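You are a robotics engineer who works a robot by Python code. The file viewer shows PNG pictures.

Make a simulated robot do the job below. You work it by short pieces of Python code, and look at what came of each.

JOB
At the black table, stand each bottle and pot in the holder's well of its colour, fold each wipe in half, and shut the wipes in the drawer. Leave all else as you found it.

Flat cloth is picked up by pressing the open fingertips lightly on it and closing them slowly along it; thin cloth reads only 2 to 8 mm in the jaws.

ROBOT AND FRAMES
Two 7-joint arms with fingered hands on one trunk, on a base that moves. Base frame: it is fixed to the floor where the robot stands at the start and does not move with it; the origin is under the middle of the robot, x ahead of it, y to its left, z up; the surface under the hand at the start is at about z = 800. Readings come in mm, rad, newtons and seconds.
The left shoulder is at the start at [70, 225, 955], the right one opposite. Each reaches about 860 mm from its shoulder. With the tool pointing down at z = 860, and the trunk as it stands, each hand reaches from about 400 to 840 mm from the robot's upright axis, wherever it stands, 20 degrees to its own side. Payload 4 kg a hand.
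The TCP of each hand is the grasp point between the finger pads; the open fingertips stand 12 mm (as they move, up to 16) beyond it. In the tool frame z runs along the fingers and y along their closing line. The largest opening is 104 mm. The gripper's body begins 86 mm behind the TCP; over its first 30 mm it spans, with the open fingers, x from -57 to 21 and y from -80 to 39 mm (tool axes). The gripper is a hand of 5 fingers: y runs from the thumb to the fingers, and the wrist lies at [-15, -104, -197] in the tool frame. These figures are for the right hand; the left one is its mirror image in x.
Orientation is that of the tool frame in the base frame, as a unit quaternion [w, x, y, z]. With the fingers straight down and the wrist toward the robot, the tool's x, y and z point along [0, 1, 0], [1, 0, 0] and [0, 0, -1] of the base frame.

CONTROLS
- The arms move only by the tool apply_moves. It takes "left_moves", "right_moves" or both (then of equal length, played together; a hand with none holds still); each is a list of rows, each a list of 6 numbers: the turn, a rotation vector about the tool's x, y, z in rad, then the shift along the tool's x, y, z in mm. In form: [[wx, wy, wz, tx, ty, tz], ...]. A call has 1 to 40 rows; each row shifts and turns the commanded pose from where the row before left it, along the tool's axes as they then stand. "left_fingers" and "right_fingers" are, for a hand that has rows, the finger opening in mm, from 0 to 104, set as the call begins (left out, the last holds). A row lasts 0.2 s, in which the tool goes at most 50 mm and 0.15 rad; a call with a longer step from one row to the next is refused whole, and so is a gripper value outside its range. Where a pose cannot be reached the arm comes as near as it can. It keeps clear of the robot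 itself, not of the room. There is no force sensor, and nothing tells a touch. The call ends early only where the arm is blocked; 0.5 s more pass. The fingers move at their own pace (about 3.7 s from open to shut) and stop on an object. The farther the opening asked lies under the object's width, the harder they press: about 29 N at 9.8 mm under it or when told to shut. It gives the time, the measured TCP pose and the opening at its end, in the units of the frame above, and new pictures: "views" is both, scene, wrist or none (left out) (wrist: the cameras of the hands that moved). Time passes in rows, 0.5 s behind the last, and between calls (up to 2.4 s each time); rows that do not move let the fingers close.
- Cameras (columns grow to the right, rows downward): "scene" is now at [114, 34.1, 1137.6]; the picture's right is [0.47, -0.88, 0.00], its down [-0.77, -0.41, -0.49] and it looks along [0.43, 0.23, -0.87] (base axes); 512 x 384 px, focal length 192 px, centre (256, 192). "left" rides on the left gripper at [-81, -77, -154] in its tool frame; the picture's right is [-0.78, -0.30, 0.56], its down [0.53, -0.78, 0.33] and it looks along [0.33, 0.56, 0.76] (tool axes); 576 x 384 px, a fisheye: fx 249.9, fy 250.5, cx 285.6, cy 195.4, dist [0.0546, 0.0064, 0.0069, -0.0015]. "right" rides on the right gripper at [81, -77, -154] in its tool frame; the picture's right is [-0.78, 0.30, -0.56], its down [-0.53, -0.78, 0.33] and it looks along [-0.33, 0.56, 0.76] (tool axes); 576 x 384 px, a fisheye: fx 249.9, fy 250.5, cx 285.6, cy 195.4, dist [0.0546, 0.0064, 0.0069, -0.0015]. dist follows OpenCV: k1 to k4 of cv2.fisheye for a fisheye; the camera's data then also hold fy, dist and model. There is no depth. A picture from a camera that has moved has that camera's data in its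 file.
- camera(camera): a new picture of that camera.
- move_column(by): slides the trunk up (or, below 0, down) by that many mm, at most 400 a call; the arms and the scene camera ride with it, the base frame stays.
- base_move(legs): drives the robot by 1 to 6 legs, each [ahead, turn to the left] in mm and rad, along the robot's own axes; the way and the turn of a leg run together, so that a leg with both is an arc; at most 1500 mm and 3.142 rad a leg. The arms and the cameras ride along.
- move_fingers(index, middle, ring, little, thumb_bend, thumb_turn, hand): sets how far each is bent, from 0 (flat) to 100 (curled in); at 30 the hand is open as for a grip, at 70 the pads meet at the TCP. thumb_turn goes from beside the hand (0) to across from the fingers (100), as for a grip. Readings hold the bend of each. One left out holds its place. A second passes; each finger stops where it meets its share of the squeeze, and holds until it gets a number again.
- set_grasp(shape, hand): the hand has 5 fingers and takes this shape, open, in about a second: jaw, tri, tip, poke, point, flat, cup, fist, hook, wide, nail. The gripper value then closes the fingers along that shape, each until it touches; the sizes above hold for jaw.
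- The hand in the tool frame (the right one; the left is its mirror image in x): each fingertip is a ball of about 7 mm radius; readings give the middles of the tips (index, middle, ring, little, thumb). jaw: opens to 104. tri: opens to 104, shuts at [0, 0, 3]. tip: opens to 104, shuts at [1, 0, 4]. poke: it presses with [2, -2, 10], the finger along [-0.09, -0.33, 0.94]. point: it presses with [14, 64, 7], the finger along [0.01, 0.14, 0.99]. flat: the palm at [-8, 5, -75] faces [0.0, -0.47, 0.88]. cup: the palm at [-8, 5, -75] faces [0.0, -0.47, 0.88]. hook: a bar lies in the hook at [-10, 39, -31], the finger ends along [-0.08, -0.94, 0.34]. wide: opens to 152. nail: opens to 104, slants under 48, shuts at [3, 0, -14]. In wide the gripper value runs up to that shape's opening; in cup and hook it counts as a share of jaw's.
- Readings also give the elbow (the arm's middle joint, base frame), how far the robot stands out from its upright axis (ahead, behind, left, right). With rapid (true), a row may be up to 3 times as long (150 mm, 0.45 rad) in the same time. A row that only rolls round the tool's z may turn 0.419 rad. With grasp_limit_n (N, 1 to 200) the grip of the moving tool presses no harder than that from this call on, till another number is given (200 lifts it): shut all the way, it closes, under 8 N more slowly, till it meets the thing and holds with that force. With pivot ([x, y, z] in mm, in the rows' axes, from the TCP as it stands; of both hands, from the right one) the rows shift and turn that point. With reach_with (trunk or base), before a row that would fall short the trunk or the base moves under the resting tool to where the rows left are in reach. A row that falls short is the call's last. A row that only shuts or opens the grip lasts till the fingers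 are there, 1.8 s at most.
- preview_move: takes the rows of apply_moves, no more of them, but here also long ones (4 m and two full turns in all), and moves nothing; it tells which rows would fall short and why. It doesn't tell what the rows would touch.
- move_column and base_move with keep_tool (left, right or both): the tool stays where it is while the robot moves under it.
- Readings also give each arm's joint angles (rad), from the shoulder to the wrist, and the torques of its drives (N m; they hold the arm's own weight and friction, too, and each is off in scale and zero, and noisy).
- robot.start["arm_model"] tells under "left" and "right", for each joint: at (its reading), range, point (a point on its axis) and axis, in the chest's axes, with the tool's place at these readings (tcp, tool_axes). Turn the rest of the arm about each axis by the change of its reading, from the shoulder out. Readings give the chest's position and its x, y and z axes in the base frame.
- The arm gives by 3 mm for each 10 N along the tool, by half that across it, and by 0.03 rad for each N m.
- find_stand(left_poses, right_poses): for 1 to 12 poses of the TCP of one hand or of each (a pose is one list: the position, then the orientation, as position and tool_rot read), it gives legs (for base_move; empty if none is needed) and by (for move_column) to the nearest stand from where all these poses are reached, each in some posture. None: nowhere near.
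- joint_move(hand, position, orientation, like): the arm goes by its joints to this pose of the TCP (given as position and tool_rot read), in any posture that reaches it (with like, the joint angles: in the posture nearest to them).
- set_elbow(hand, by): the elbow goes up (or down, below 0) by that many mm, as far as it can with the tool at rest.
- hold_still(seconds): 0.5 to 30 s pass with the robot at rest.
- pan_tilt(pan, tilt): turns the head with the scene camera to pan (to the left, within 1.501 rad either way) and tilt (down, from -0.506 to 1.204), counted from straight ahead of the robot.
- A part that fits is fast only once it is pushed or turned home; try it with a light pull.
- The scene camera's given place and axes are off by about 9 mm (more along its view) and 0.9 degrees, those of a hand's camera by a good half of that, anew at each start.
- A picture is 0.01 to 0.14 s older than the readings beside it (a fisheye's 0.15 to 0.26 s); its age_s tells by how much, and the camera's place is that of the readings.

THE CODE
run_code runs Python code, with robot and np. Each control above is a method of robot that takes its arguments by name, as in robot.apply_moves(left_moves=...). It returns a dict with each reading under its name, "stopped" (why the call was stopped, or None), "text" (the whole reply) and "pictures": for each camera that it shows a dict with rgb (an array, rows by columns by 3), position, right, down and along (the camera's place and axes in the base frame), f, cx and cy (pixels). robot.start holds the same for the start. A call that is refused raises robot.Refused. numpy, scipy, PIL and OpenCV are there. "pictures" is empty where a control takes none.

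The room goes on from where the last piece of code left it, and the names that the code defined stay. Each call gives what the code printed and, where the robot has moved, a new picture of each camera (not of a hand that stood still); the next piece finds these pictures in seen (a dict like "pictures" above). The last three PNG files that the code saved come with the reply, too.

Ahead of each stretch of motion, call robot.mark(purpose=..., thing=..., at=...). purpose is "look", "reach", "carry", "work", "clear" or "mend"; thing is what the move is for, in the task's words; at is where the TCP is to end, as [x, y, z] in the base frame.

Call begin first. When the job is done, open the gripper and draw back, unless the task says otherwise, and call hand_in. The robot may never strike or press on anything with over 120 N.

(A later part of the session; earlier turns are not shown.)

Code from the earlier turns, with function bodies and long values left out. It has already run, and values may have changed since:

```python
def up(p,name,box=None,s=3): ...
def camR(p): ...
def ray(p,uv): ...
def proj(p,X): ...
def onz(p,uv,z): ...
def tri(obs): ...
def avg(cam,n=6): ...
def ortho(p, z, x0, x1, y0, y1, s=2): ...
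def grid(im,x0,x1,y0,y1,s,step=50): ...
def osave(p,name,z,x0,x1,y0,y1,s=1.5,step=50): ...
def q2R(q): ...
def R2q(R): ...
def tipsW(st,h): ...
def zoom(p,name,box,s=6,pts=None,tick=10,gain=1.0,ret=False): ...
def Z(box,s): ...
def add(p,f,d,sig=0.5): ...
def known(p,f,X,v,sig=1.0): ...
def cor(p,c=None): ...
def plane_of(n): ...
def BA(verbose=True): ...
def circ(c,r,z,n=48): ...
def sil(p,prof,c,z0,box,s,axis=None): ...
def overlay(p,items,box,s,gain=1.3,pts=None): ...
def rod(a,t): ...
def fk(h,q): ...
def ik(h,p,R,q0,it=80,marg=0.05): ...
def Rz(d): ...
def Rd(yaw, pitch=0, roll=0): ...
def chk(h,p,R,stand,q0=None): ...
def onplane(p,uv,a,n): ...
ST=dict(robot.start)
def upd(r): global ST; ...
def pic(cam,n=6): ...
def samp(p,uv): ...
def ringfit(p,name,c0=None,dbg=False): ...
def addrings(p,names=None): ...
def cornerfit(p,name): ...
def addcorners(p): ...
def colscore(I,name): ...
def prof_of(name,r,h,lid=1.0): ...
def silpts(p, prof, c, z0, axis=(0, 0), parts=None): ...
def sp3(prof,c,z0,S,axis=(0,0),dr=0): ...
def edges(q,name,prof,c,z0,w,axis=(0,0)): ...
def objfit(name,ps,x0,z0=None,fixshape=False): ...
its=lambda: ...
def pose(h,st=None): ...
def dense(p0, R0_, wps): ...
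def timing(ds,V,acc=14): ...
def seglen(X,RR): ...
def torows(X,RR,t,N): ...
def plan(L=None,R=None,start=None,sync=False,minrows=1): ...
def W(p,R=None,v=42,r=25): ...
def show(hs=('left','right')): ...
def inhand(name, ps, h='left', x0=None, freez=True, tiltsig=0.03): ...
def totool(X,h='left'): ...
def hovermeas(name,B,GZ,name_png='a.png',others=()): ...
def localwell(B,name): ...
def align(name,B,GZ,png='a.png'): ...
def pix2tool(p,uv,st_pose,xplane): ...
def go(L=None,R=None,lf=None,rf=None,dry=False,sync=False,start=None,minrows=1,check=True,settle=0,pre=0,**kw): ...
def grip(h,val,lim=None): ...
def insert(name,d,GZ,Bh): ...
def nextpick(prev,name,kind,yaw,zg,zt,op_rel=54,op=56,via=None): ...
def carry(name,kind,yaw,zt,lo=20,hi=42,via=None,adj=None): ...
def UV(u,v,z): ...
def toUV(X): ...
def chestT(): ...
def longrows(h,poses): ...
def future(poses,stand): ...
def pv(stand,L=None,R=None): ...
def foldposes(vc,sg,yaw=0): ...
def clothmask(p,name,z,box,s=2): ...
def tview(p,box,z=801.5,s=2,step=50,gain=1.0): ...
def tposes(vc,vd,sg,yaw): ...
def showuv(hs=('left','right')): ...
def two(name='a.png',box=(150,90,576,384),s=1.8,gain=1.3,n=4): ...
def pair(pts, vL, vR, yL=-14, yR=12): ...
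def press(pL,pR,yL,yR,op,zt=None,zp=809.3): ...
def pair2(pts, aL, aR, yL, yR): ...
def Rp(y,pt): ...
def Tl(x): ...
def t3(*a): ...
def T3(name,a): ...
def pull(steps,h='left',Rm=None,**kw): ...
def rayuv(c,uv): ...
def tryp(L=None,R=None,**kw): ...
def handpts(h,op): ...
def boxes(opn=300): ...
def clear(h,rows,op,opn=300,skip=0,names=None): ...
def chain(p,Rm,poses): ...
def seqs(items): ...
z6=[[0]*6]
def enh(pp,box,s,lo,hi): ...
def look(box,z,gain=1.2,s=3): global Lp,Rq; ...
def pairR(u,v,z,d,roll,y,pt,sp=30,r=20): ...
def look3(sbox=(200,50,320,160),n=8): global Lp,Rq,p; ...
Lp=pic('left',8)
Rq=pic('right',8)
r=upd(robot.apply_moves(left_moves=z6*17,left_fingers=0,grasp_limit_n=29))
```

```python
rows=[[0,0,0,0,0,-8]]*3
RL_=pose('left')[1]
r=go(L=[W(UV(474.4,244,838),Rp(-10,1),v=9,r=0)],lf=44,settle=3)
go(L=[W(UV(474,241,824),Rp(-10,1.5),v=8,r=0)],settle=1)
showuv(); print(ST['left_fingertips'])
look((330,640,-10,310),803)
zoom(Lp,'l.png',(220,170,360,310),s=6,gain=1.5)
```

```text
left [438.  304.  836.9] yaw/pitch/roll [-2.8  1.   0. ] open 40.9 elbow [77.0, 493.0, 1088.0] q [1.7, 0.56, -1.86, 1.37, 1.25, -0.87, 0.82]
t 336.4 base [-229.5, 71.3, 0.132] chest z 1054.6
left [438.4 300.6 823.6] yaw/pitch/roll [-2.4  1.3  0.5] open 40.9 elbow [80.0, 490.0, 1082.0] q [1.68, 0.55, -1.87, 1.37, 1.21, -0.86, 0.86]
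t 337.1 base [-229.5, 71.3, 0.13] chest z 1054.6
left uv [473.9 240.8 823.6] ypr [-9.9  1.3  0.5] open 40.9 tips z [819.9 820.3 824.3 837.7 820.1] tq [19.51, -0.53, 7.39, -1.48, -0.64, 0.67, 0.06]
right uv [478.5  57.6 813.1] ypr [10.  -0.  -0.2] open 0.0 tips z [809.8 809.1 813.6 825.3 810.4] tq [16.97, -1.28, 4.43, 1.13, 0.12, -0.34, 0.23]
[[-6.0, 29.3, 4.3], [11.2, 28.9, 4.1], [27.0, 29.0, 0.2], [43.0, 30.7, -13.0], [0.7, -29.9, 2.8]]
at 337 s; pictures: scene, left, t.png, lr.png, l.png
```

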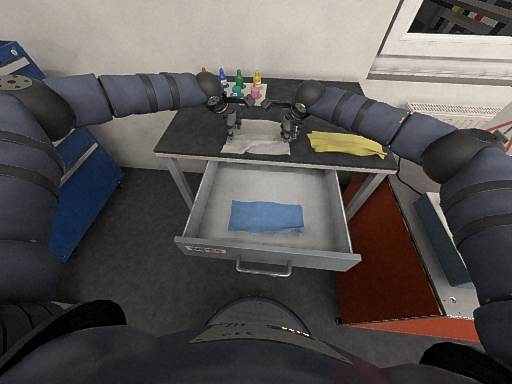

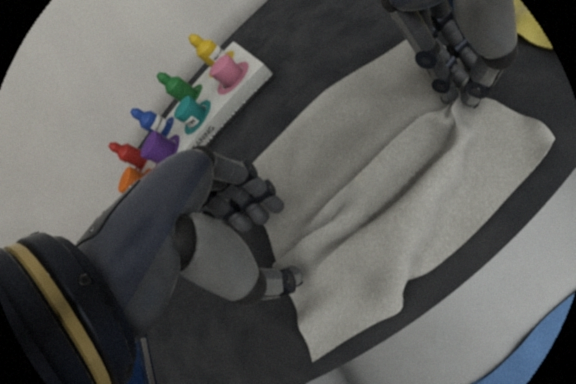

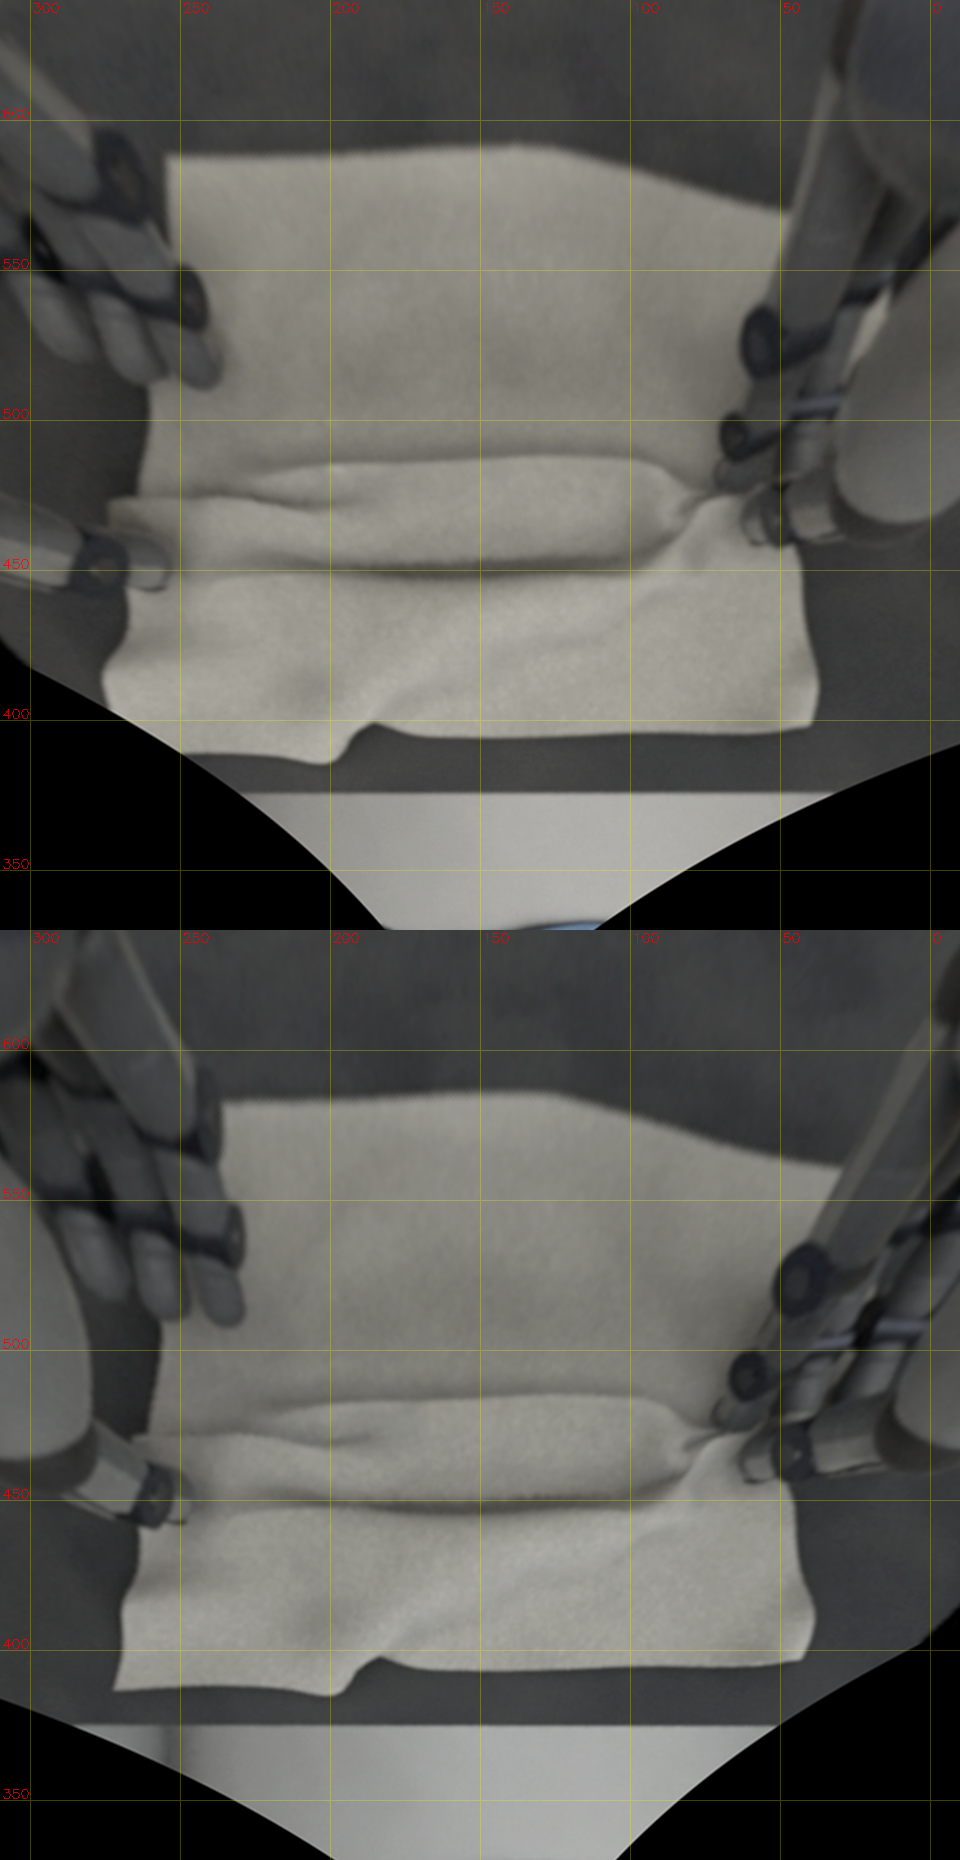

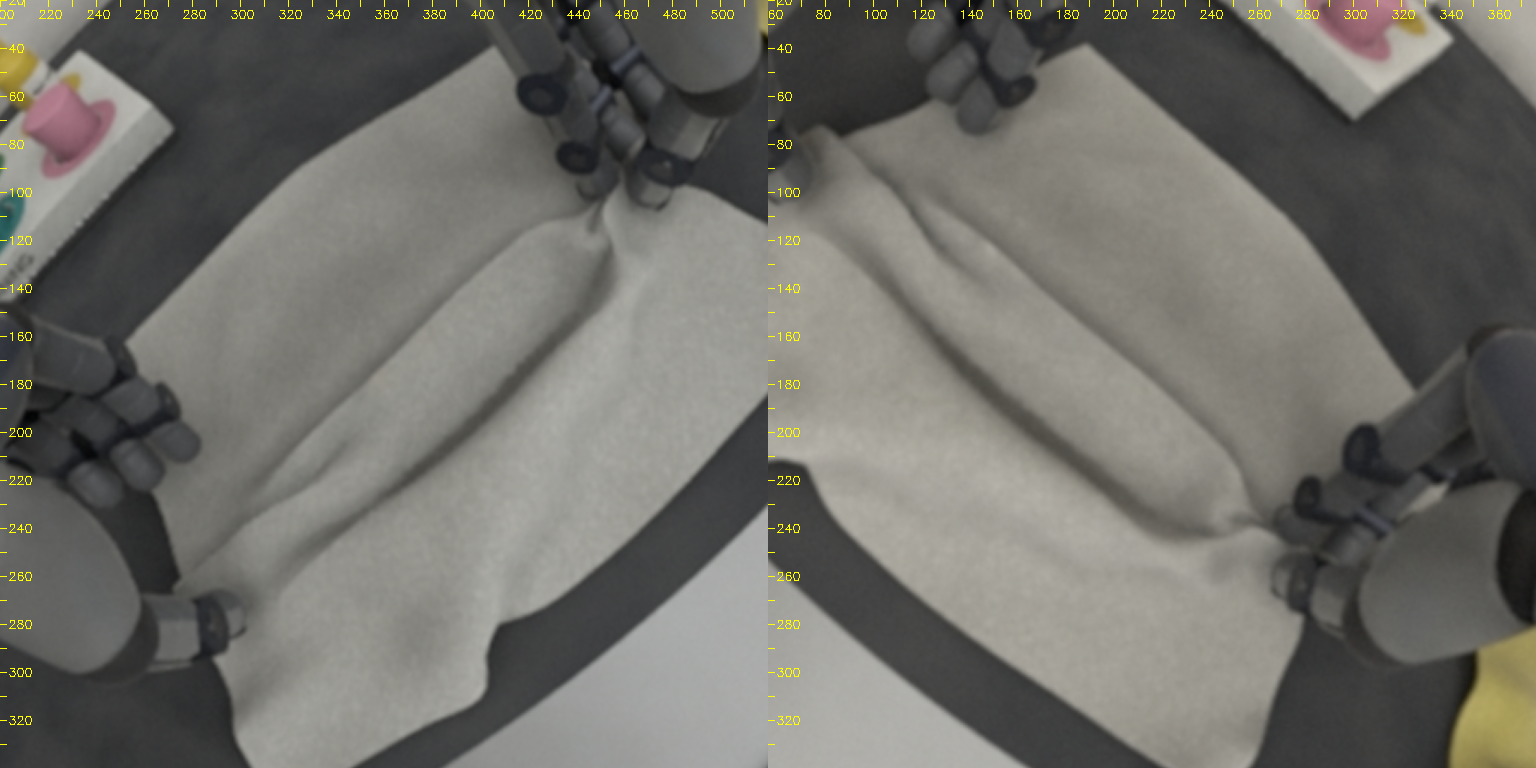

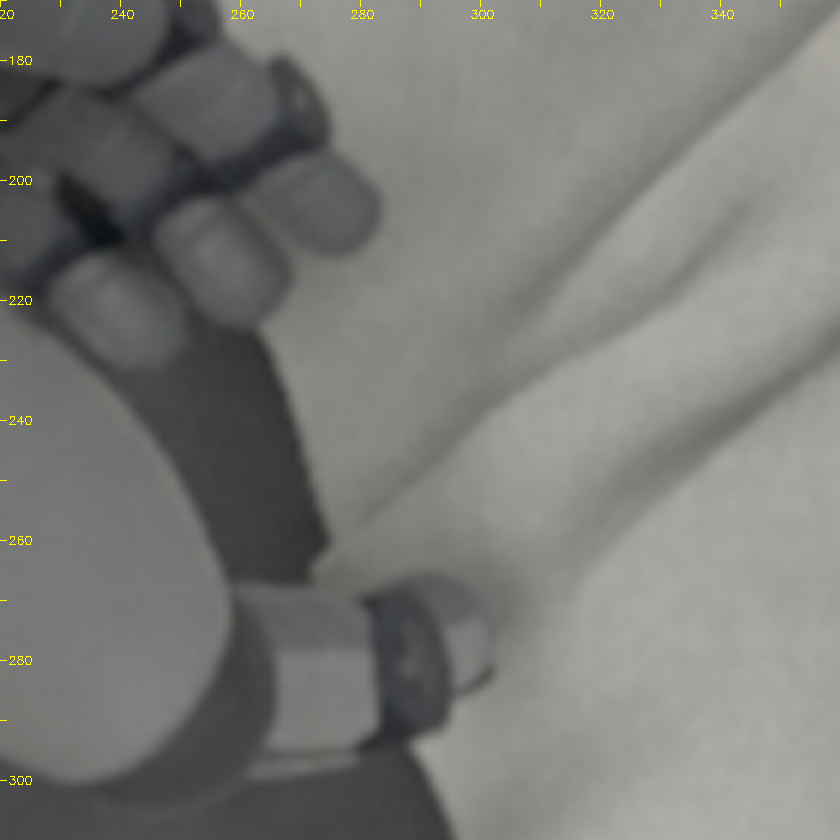

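```python
go(L=[W(UV(468,241,820),Rp(-10,1.5),v=6,r=2),W(UV(468,241,810.8),Rp(-10,1.5),v=5,r=0)],settle=1)
showuv(['left'])
r=upd(robot.apply_moves(left_moves=z6*11,left_fingers=0,grasp_limit_n=18)); print(r['stopped'])
showuv(); print(ST['left_fingertips'])
look((330,640,-10,310),803)
zoom(Rq,'r.png',(40,30,180,140),s=7,gain=1.5)
```

```text
left [433.  300.1 813.6] yaw/pitch/roll [-2.4  1.5  0.1] open 41.2 elbow [78.0, 493.0, 1080.0] q [1.69, 0.56, -1.9, 1.4, 1.19, -0.83, 0.9]
t 338.2 base [-229.5, 71.3, 0.132] chest z 1052.9
left uv [468.5 241.  813.6] ypr [-9.9  1.5  0.1] open 41.2 tips z [810.1 810.3 814.2 827.5 810. ] tq [15.92, -0.97, 6.0, -1.44, -0.31, 0.38, -0.05]
None
left uv [467.5 241.  812.7] ypr [-9.9  1.5  0.1] open 0.2 tips z [810.  809.5 813.3 824.8 810.6] tq [17.53, -0.29, 6.37, -1.67, -0.57, 0.57, 0.01]
right uv [478.3  57.7 813.2] ypr [10.  -0.  -0.2] open 0.0 tips z [809.9 808.7 813.7 825.4 810.5] tq [16.75, -1.33, 4.6, 1.59, 0.28, -0.36, 0.17]
[[-5.9, -1.9, 2.6], [10.0, -1.1, 3.2], [28.0, -0.1, -0.5], [41.8, 2.1, -12.0], [0.1, -16.1, 1.7]]
at 341 s; pictures: scene, left, t.png, lr.png, r.png
```

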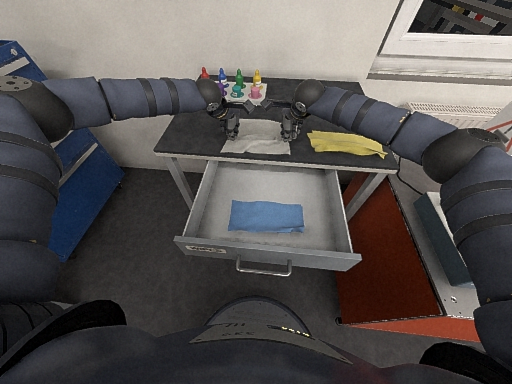

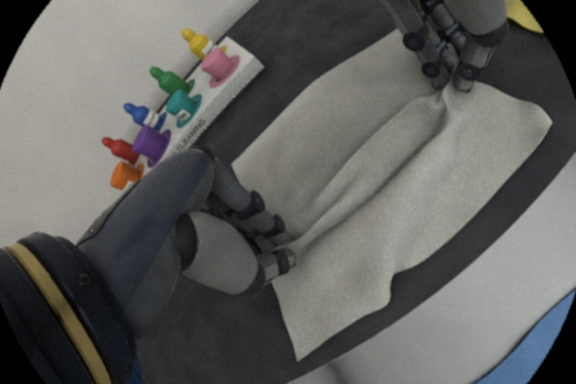

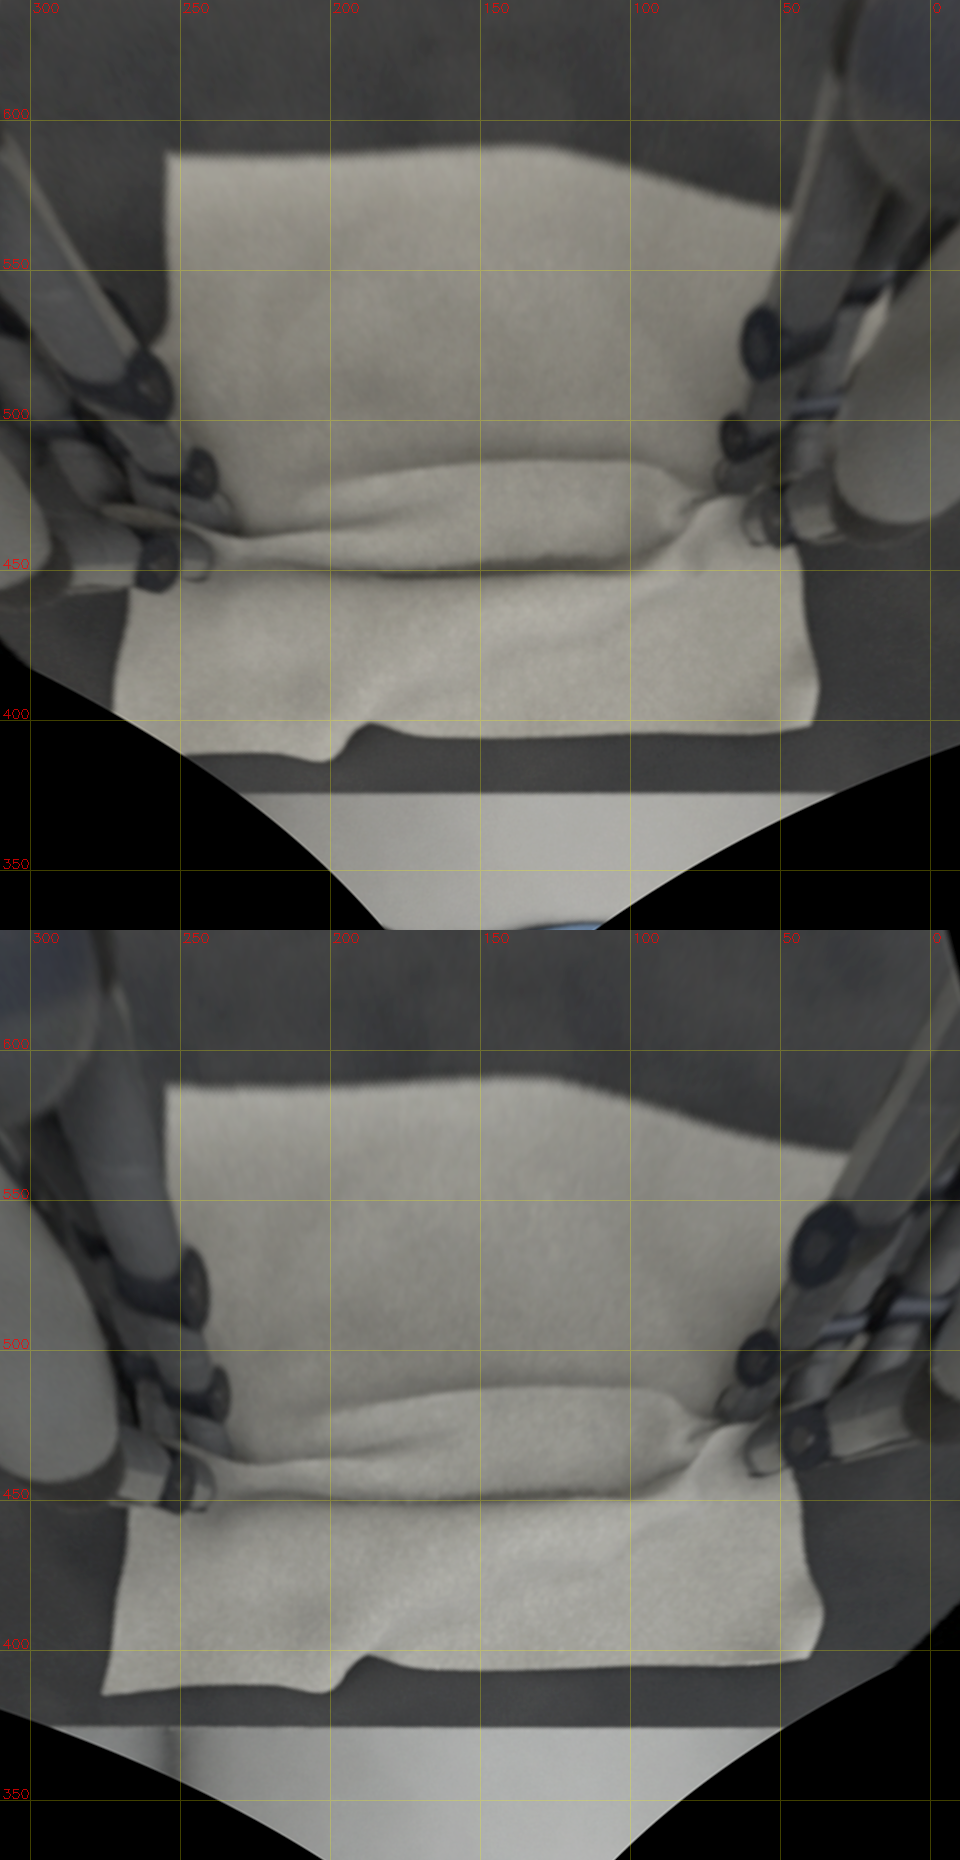

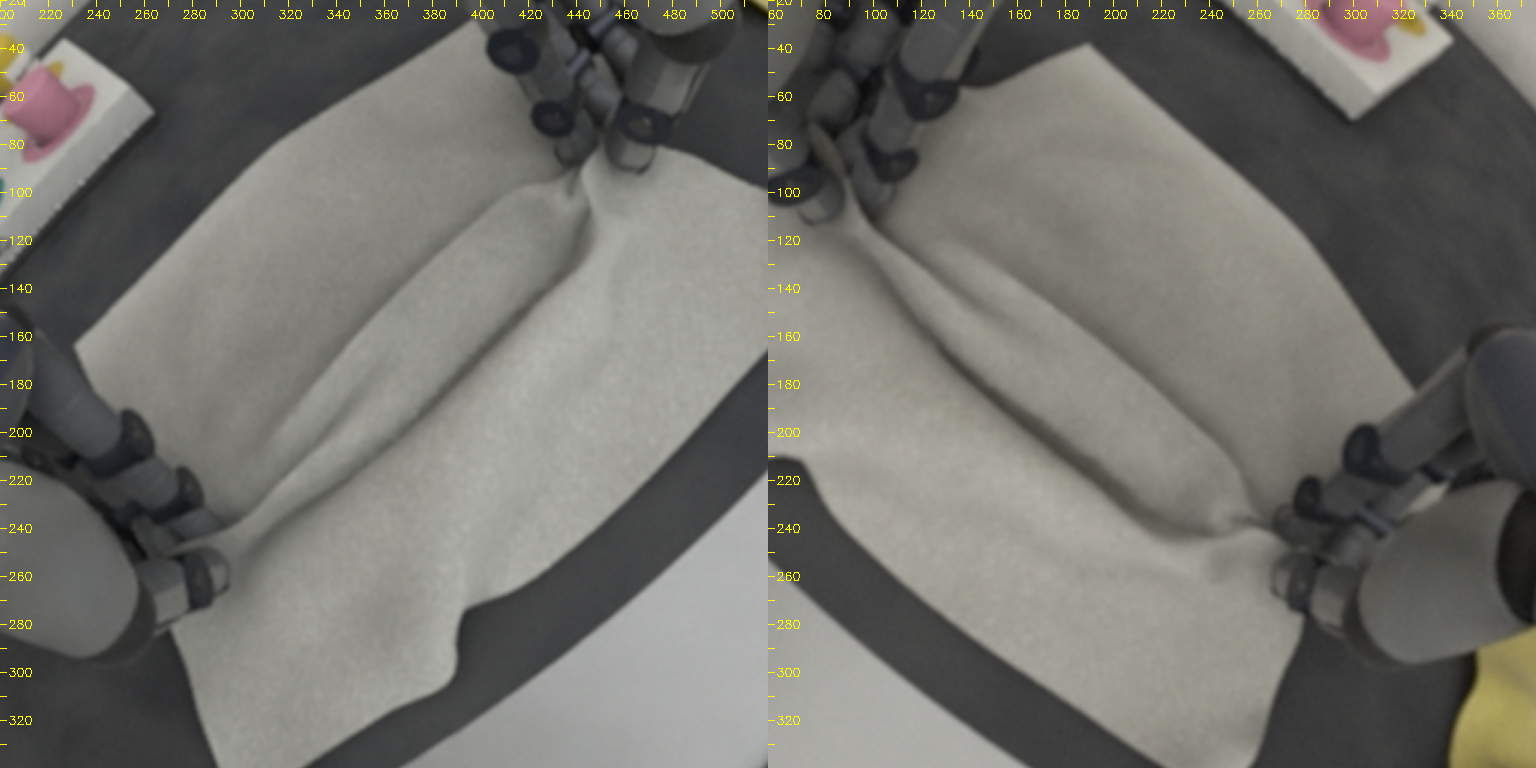

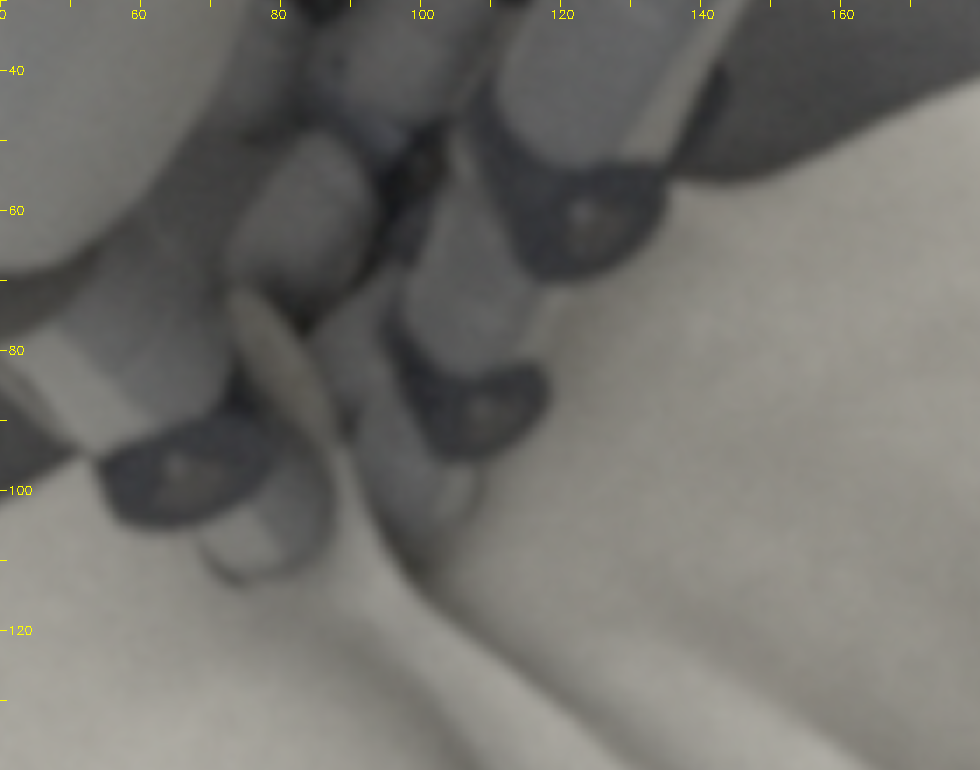

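```python
robot.mark(purpose='work',thing='white wipe',at=[float(x) for x in UV(560,242,950)])
L=[W(UV(470,241,832),Rp(-10,2),v=8,r=6),W(UV(500,242,890),Rp(-10,8),v=17,r=30),W(UV(570,242,953),Rp(-10,18),v=22,r=0)]
R=[W(UV(478,57.5,832),Rp(10,1),v=8,r=6),W(UV(502,56,890),Rp(10,8),v=17,r=30),W(UV(568,55,953),Rp(10,18),v=22,r=0)]
r=go(L=L,R=R,sync=True,settle=2); showuv()
look3((200,60,320,160))
```

```text
left [535.1 314.6 950.9] yaw/pitch/roll [-3.2 17.9  3.4] open 0.0 elbow [94.0, 459.0, 1114.0] q [1.78, 0.44, -1.8, 1.1, 1.18, -0.74, 0.73]
right [556.8 129.2 949.2] yaw/pitch/roll [18.2 17.6 -3. ] open 0.0 elbow [198.0, -154.0, 1077.0] q [1.64, 0.21, -1.51, 0.98, -2.21, 0.93, -2.38]
t 344.1 base [-229.5, 71.3, 0.132] chest z 1054.1
left uv [571.6 242.1 950.9] ypr [-10.7  17.9   3.4] open 0.0 tips z [948.3 948.1 952.9 965.3 945.1] tq [20.24, -0.13, 6.76, -1.84, -0.67, 0.89, 0.06]
right uv [568.9  55.4 949.2] ypr [10.7 17.6 -3. ] open 0.0 tips z [944.9 945.8 951.  963.4 942.3] tq [20.87, 0.53, 4.88, 0.49, -0.65, -0.72, 0.2]
at 345 s; pictures: scene, right, left, lr.png, s.png
```

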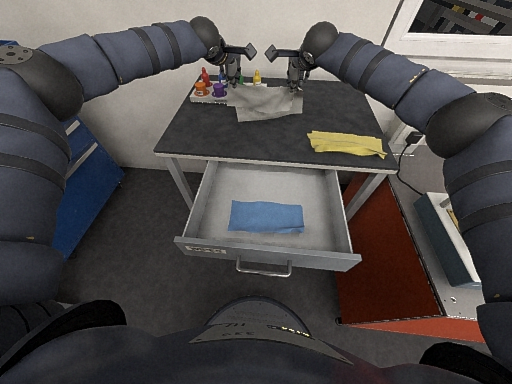

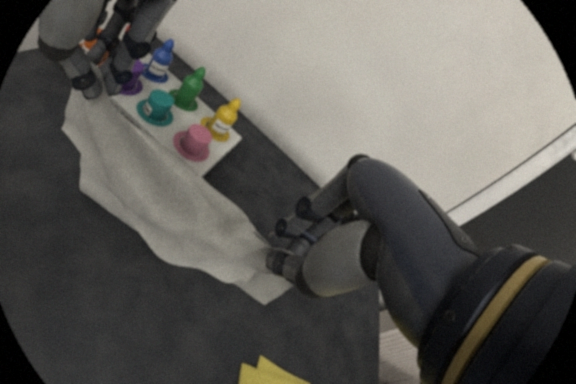

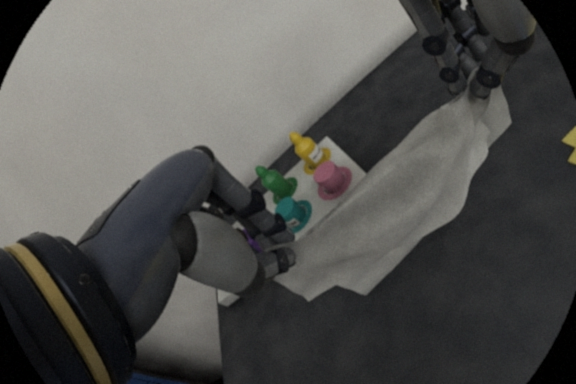

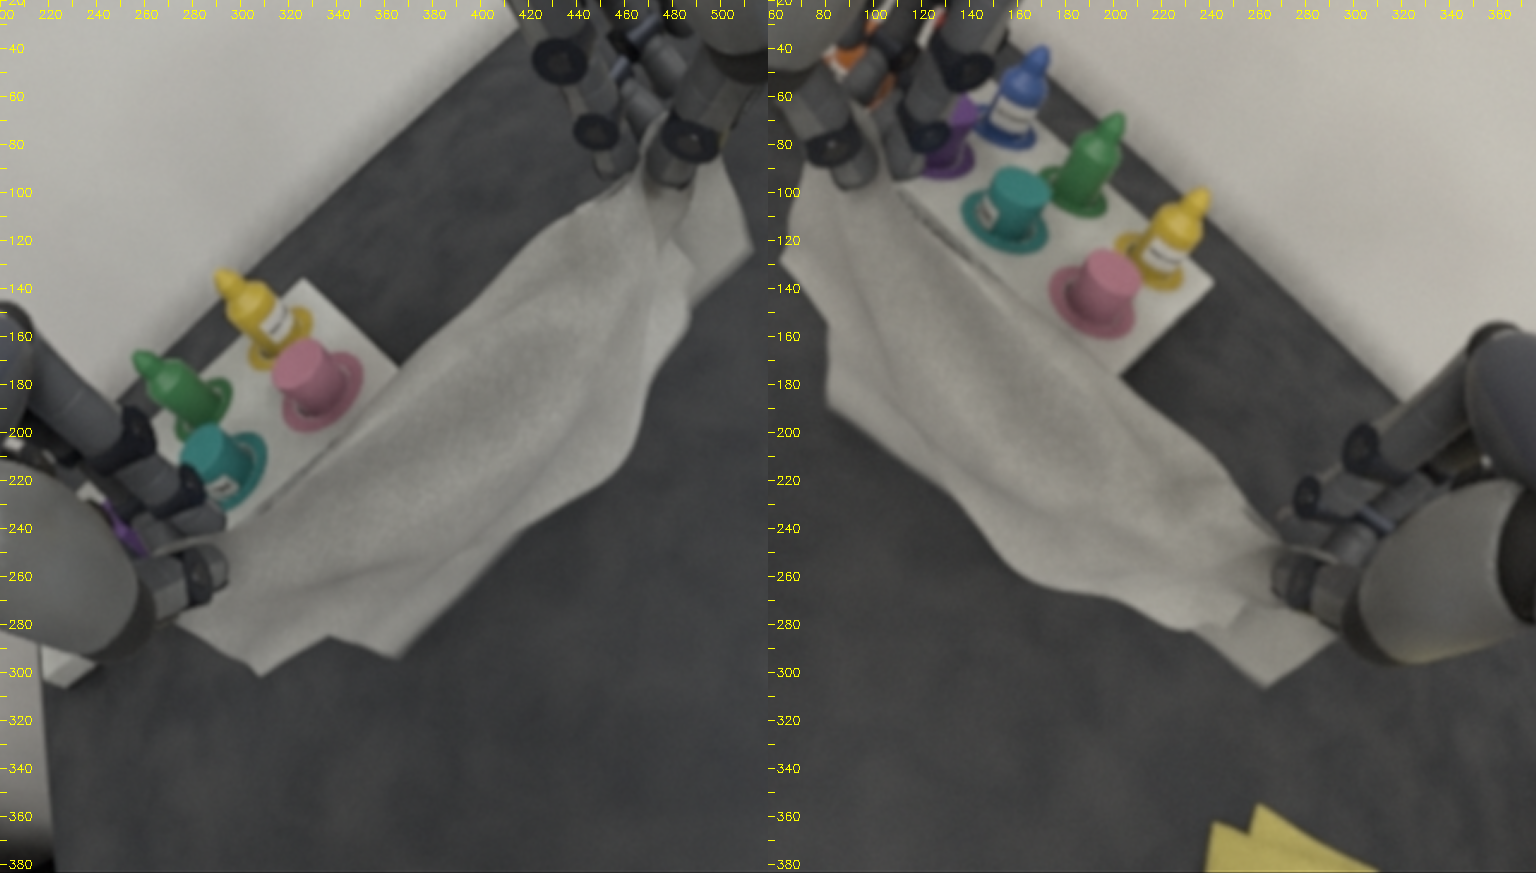

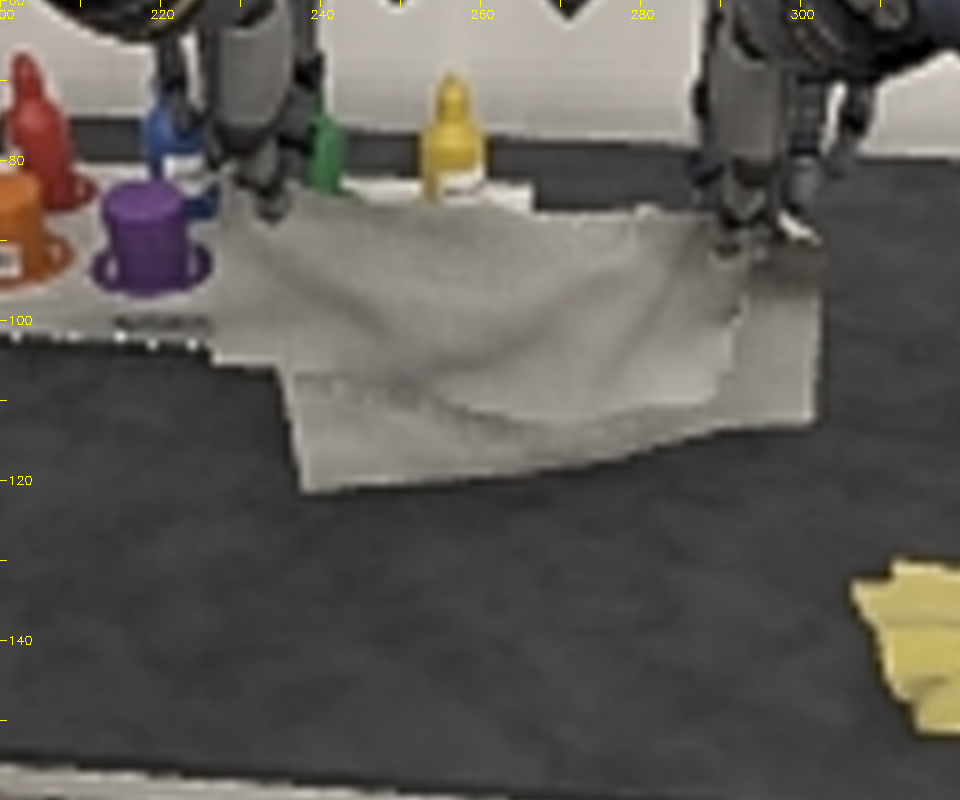

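```python
aL=(1,242); aR=(-1,55)
path=[(590,928,20,0,14,12),(578,884,20,0,15,18),(530,852,16,0,16,25),(480,827,10,0,15,12),(462,821,6,0,10,0)]
kw=pair2(path,aL,aR,-10,10)
robot.mark(purpose='work',thing='white wipe',at=[float(x) for x in UV(463,242,821)])
r=go(**kw,sync=True,settle=2); showuv()
look((390,640,-10,310),803)
```

```text
left [426.8 299.8 821.6] yaw/pitch/roll [-2.3  5.7  1. ] open 0.0 elbow [68.0, 505.0, 1082.0] q [1.69, 0.6, -1.9, 1.5, 1.04, -0.83, 1.03]
right [449.9 114.7 820.8] yaw/pitch/roll [17.3  5.7 -1.4] open 0.0 elbow [192.0, -208.0, 1024.0] q [1.47, 0.37, -1.57, 1.4, -2.29, 1.09, -2.12]
t 349.3 base [-229.5, 71.3, 0.132] chest z 1054.2
left uv [462.3 241.5 821.6] ypr [-9.8  5.7  1. ] open 0.0 tips z [819.2 818.5 822.6 834.5 818.7] tq [17.63, -0.88, 7.7, -1.68, -0.53, 0.55, -0.02]
right uv [461.   55.  820.8] ypr [ 9.8  5.7 -1.4] open 0.0 tips z [816.5 816.7 821.9 834.  816.7] tq [19.57, -0.91, 6.39, 0.92, -0.49, -0.4, 0.15]
at 349 s; pictures: scene, right, left, t.png, lr.png
```

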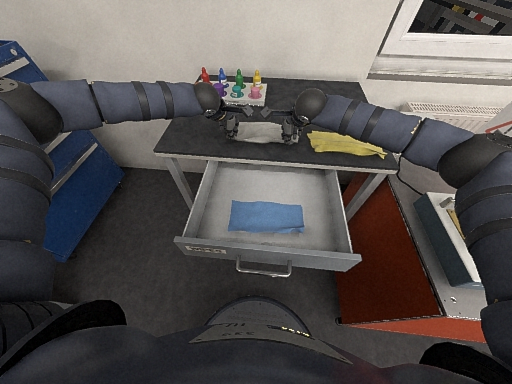

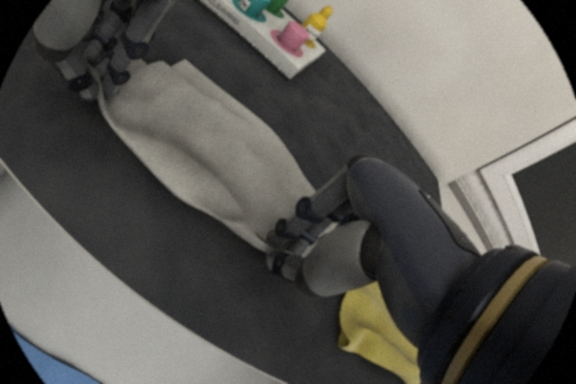

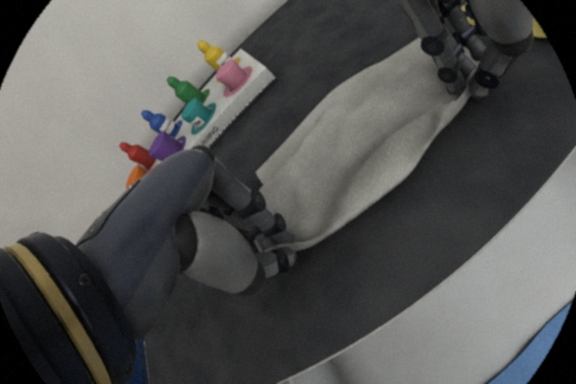

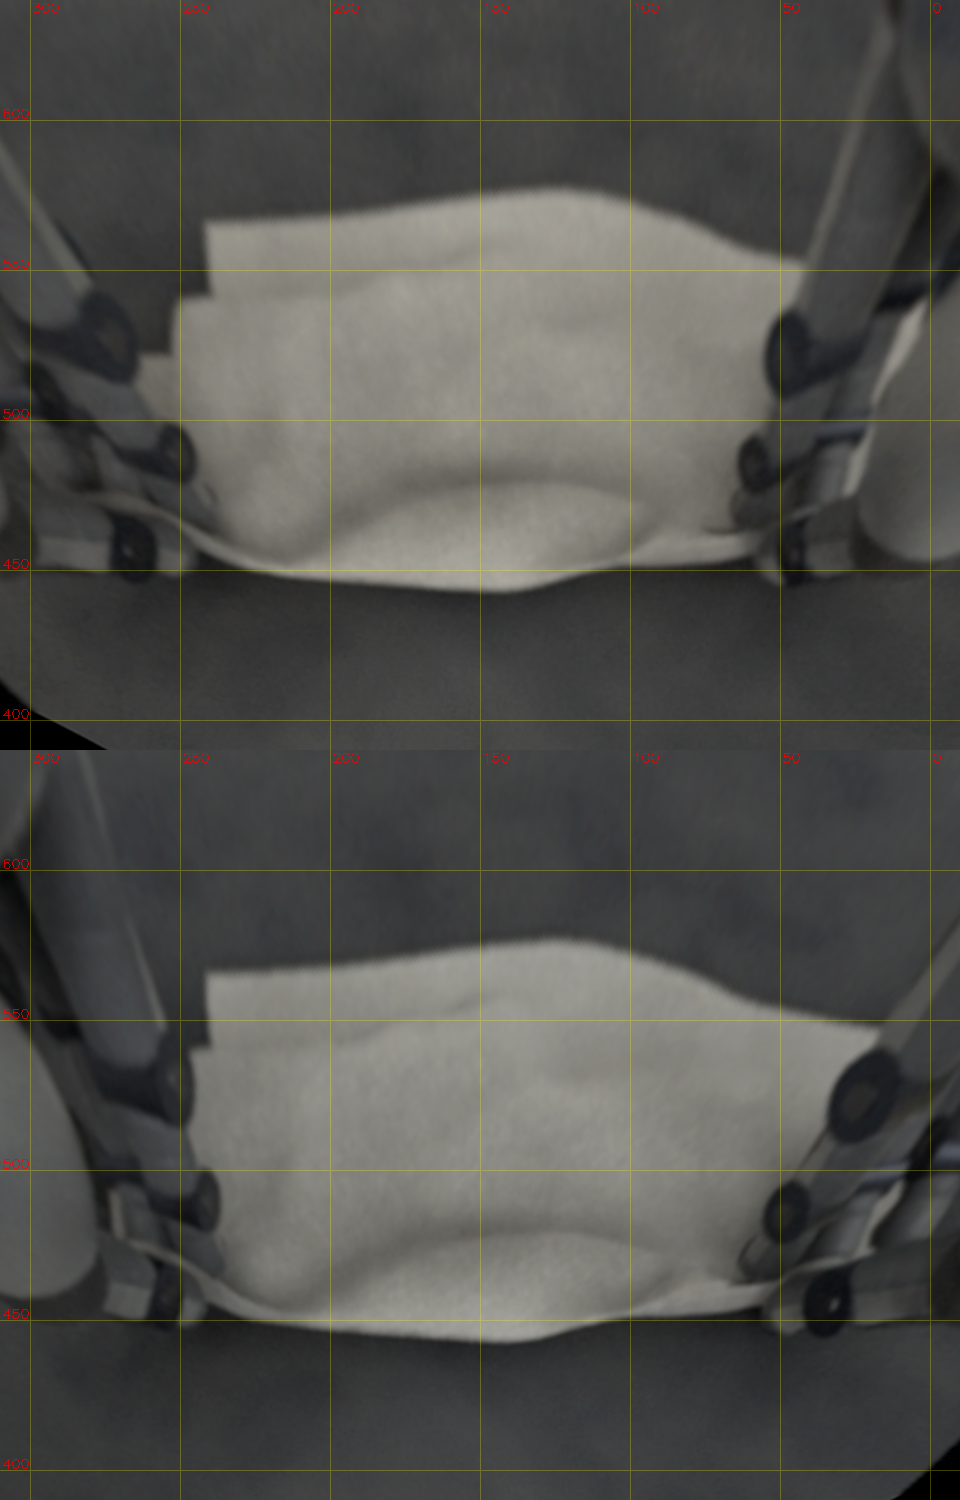

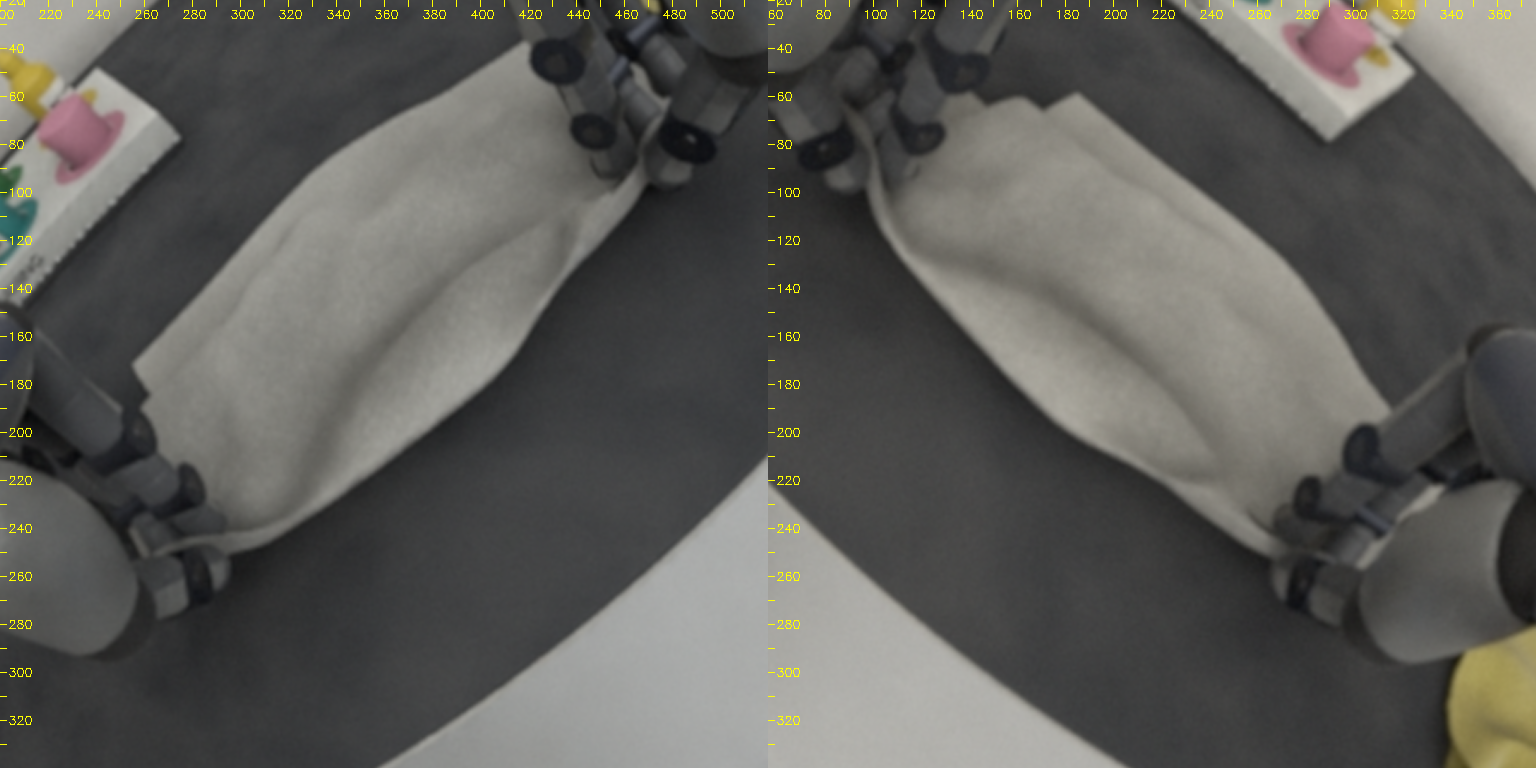

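```python
robot.mark(purpose='work',thing='white wipe',at=[float(x) for x in UV(462,238,812)])
r=go(L=[W(UV(462,241,829),Rp(-10,1),v=2,r=0)],lf=68,pre=2,settle=5); showuv()
look((390,640,-10,310),803)
```

```text
left [426.8 299.7 828.2] yaw/pitch/roll [-2.6  1.1  0. ] open 67.3 elbow [73.0, 499.0, 1086.0] q [1.7, 0.58, -1.88, 1.43, 1.21, -0.87, 0.88]
t 354.5 base [-229.5, 71.3, 0.132] chest z 1054.2
left uv [462.3 241.4 828.2] ypr [-10.1   1.1   0. ] open 67.3 tips z [825.5 825.2 829.2 841.3 824.1] tq [18.97, -0.46, 7.81, -1.41, -0.59, 0.61, 0.03]
right uv [461.   55.1 820.8] ypr [ 9.8  5.7 -1.4] open 0.0 tips z [816.5 816.7 821.9 834.  816.7] tq [18.66, -0.48, 6.67, 0.89, -0.55, -0.39, 0.17]
at 355 s; pictures: scene, left, t.png, lr.png
```

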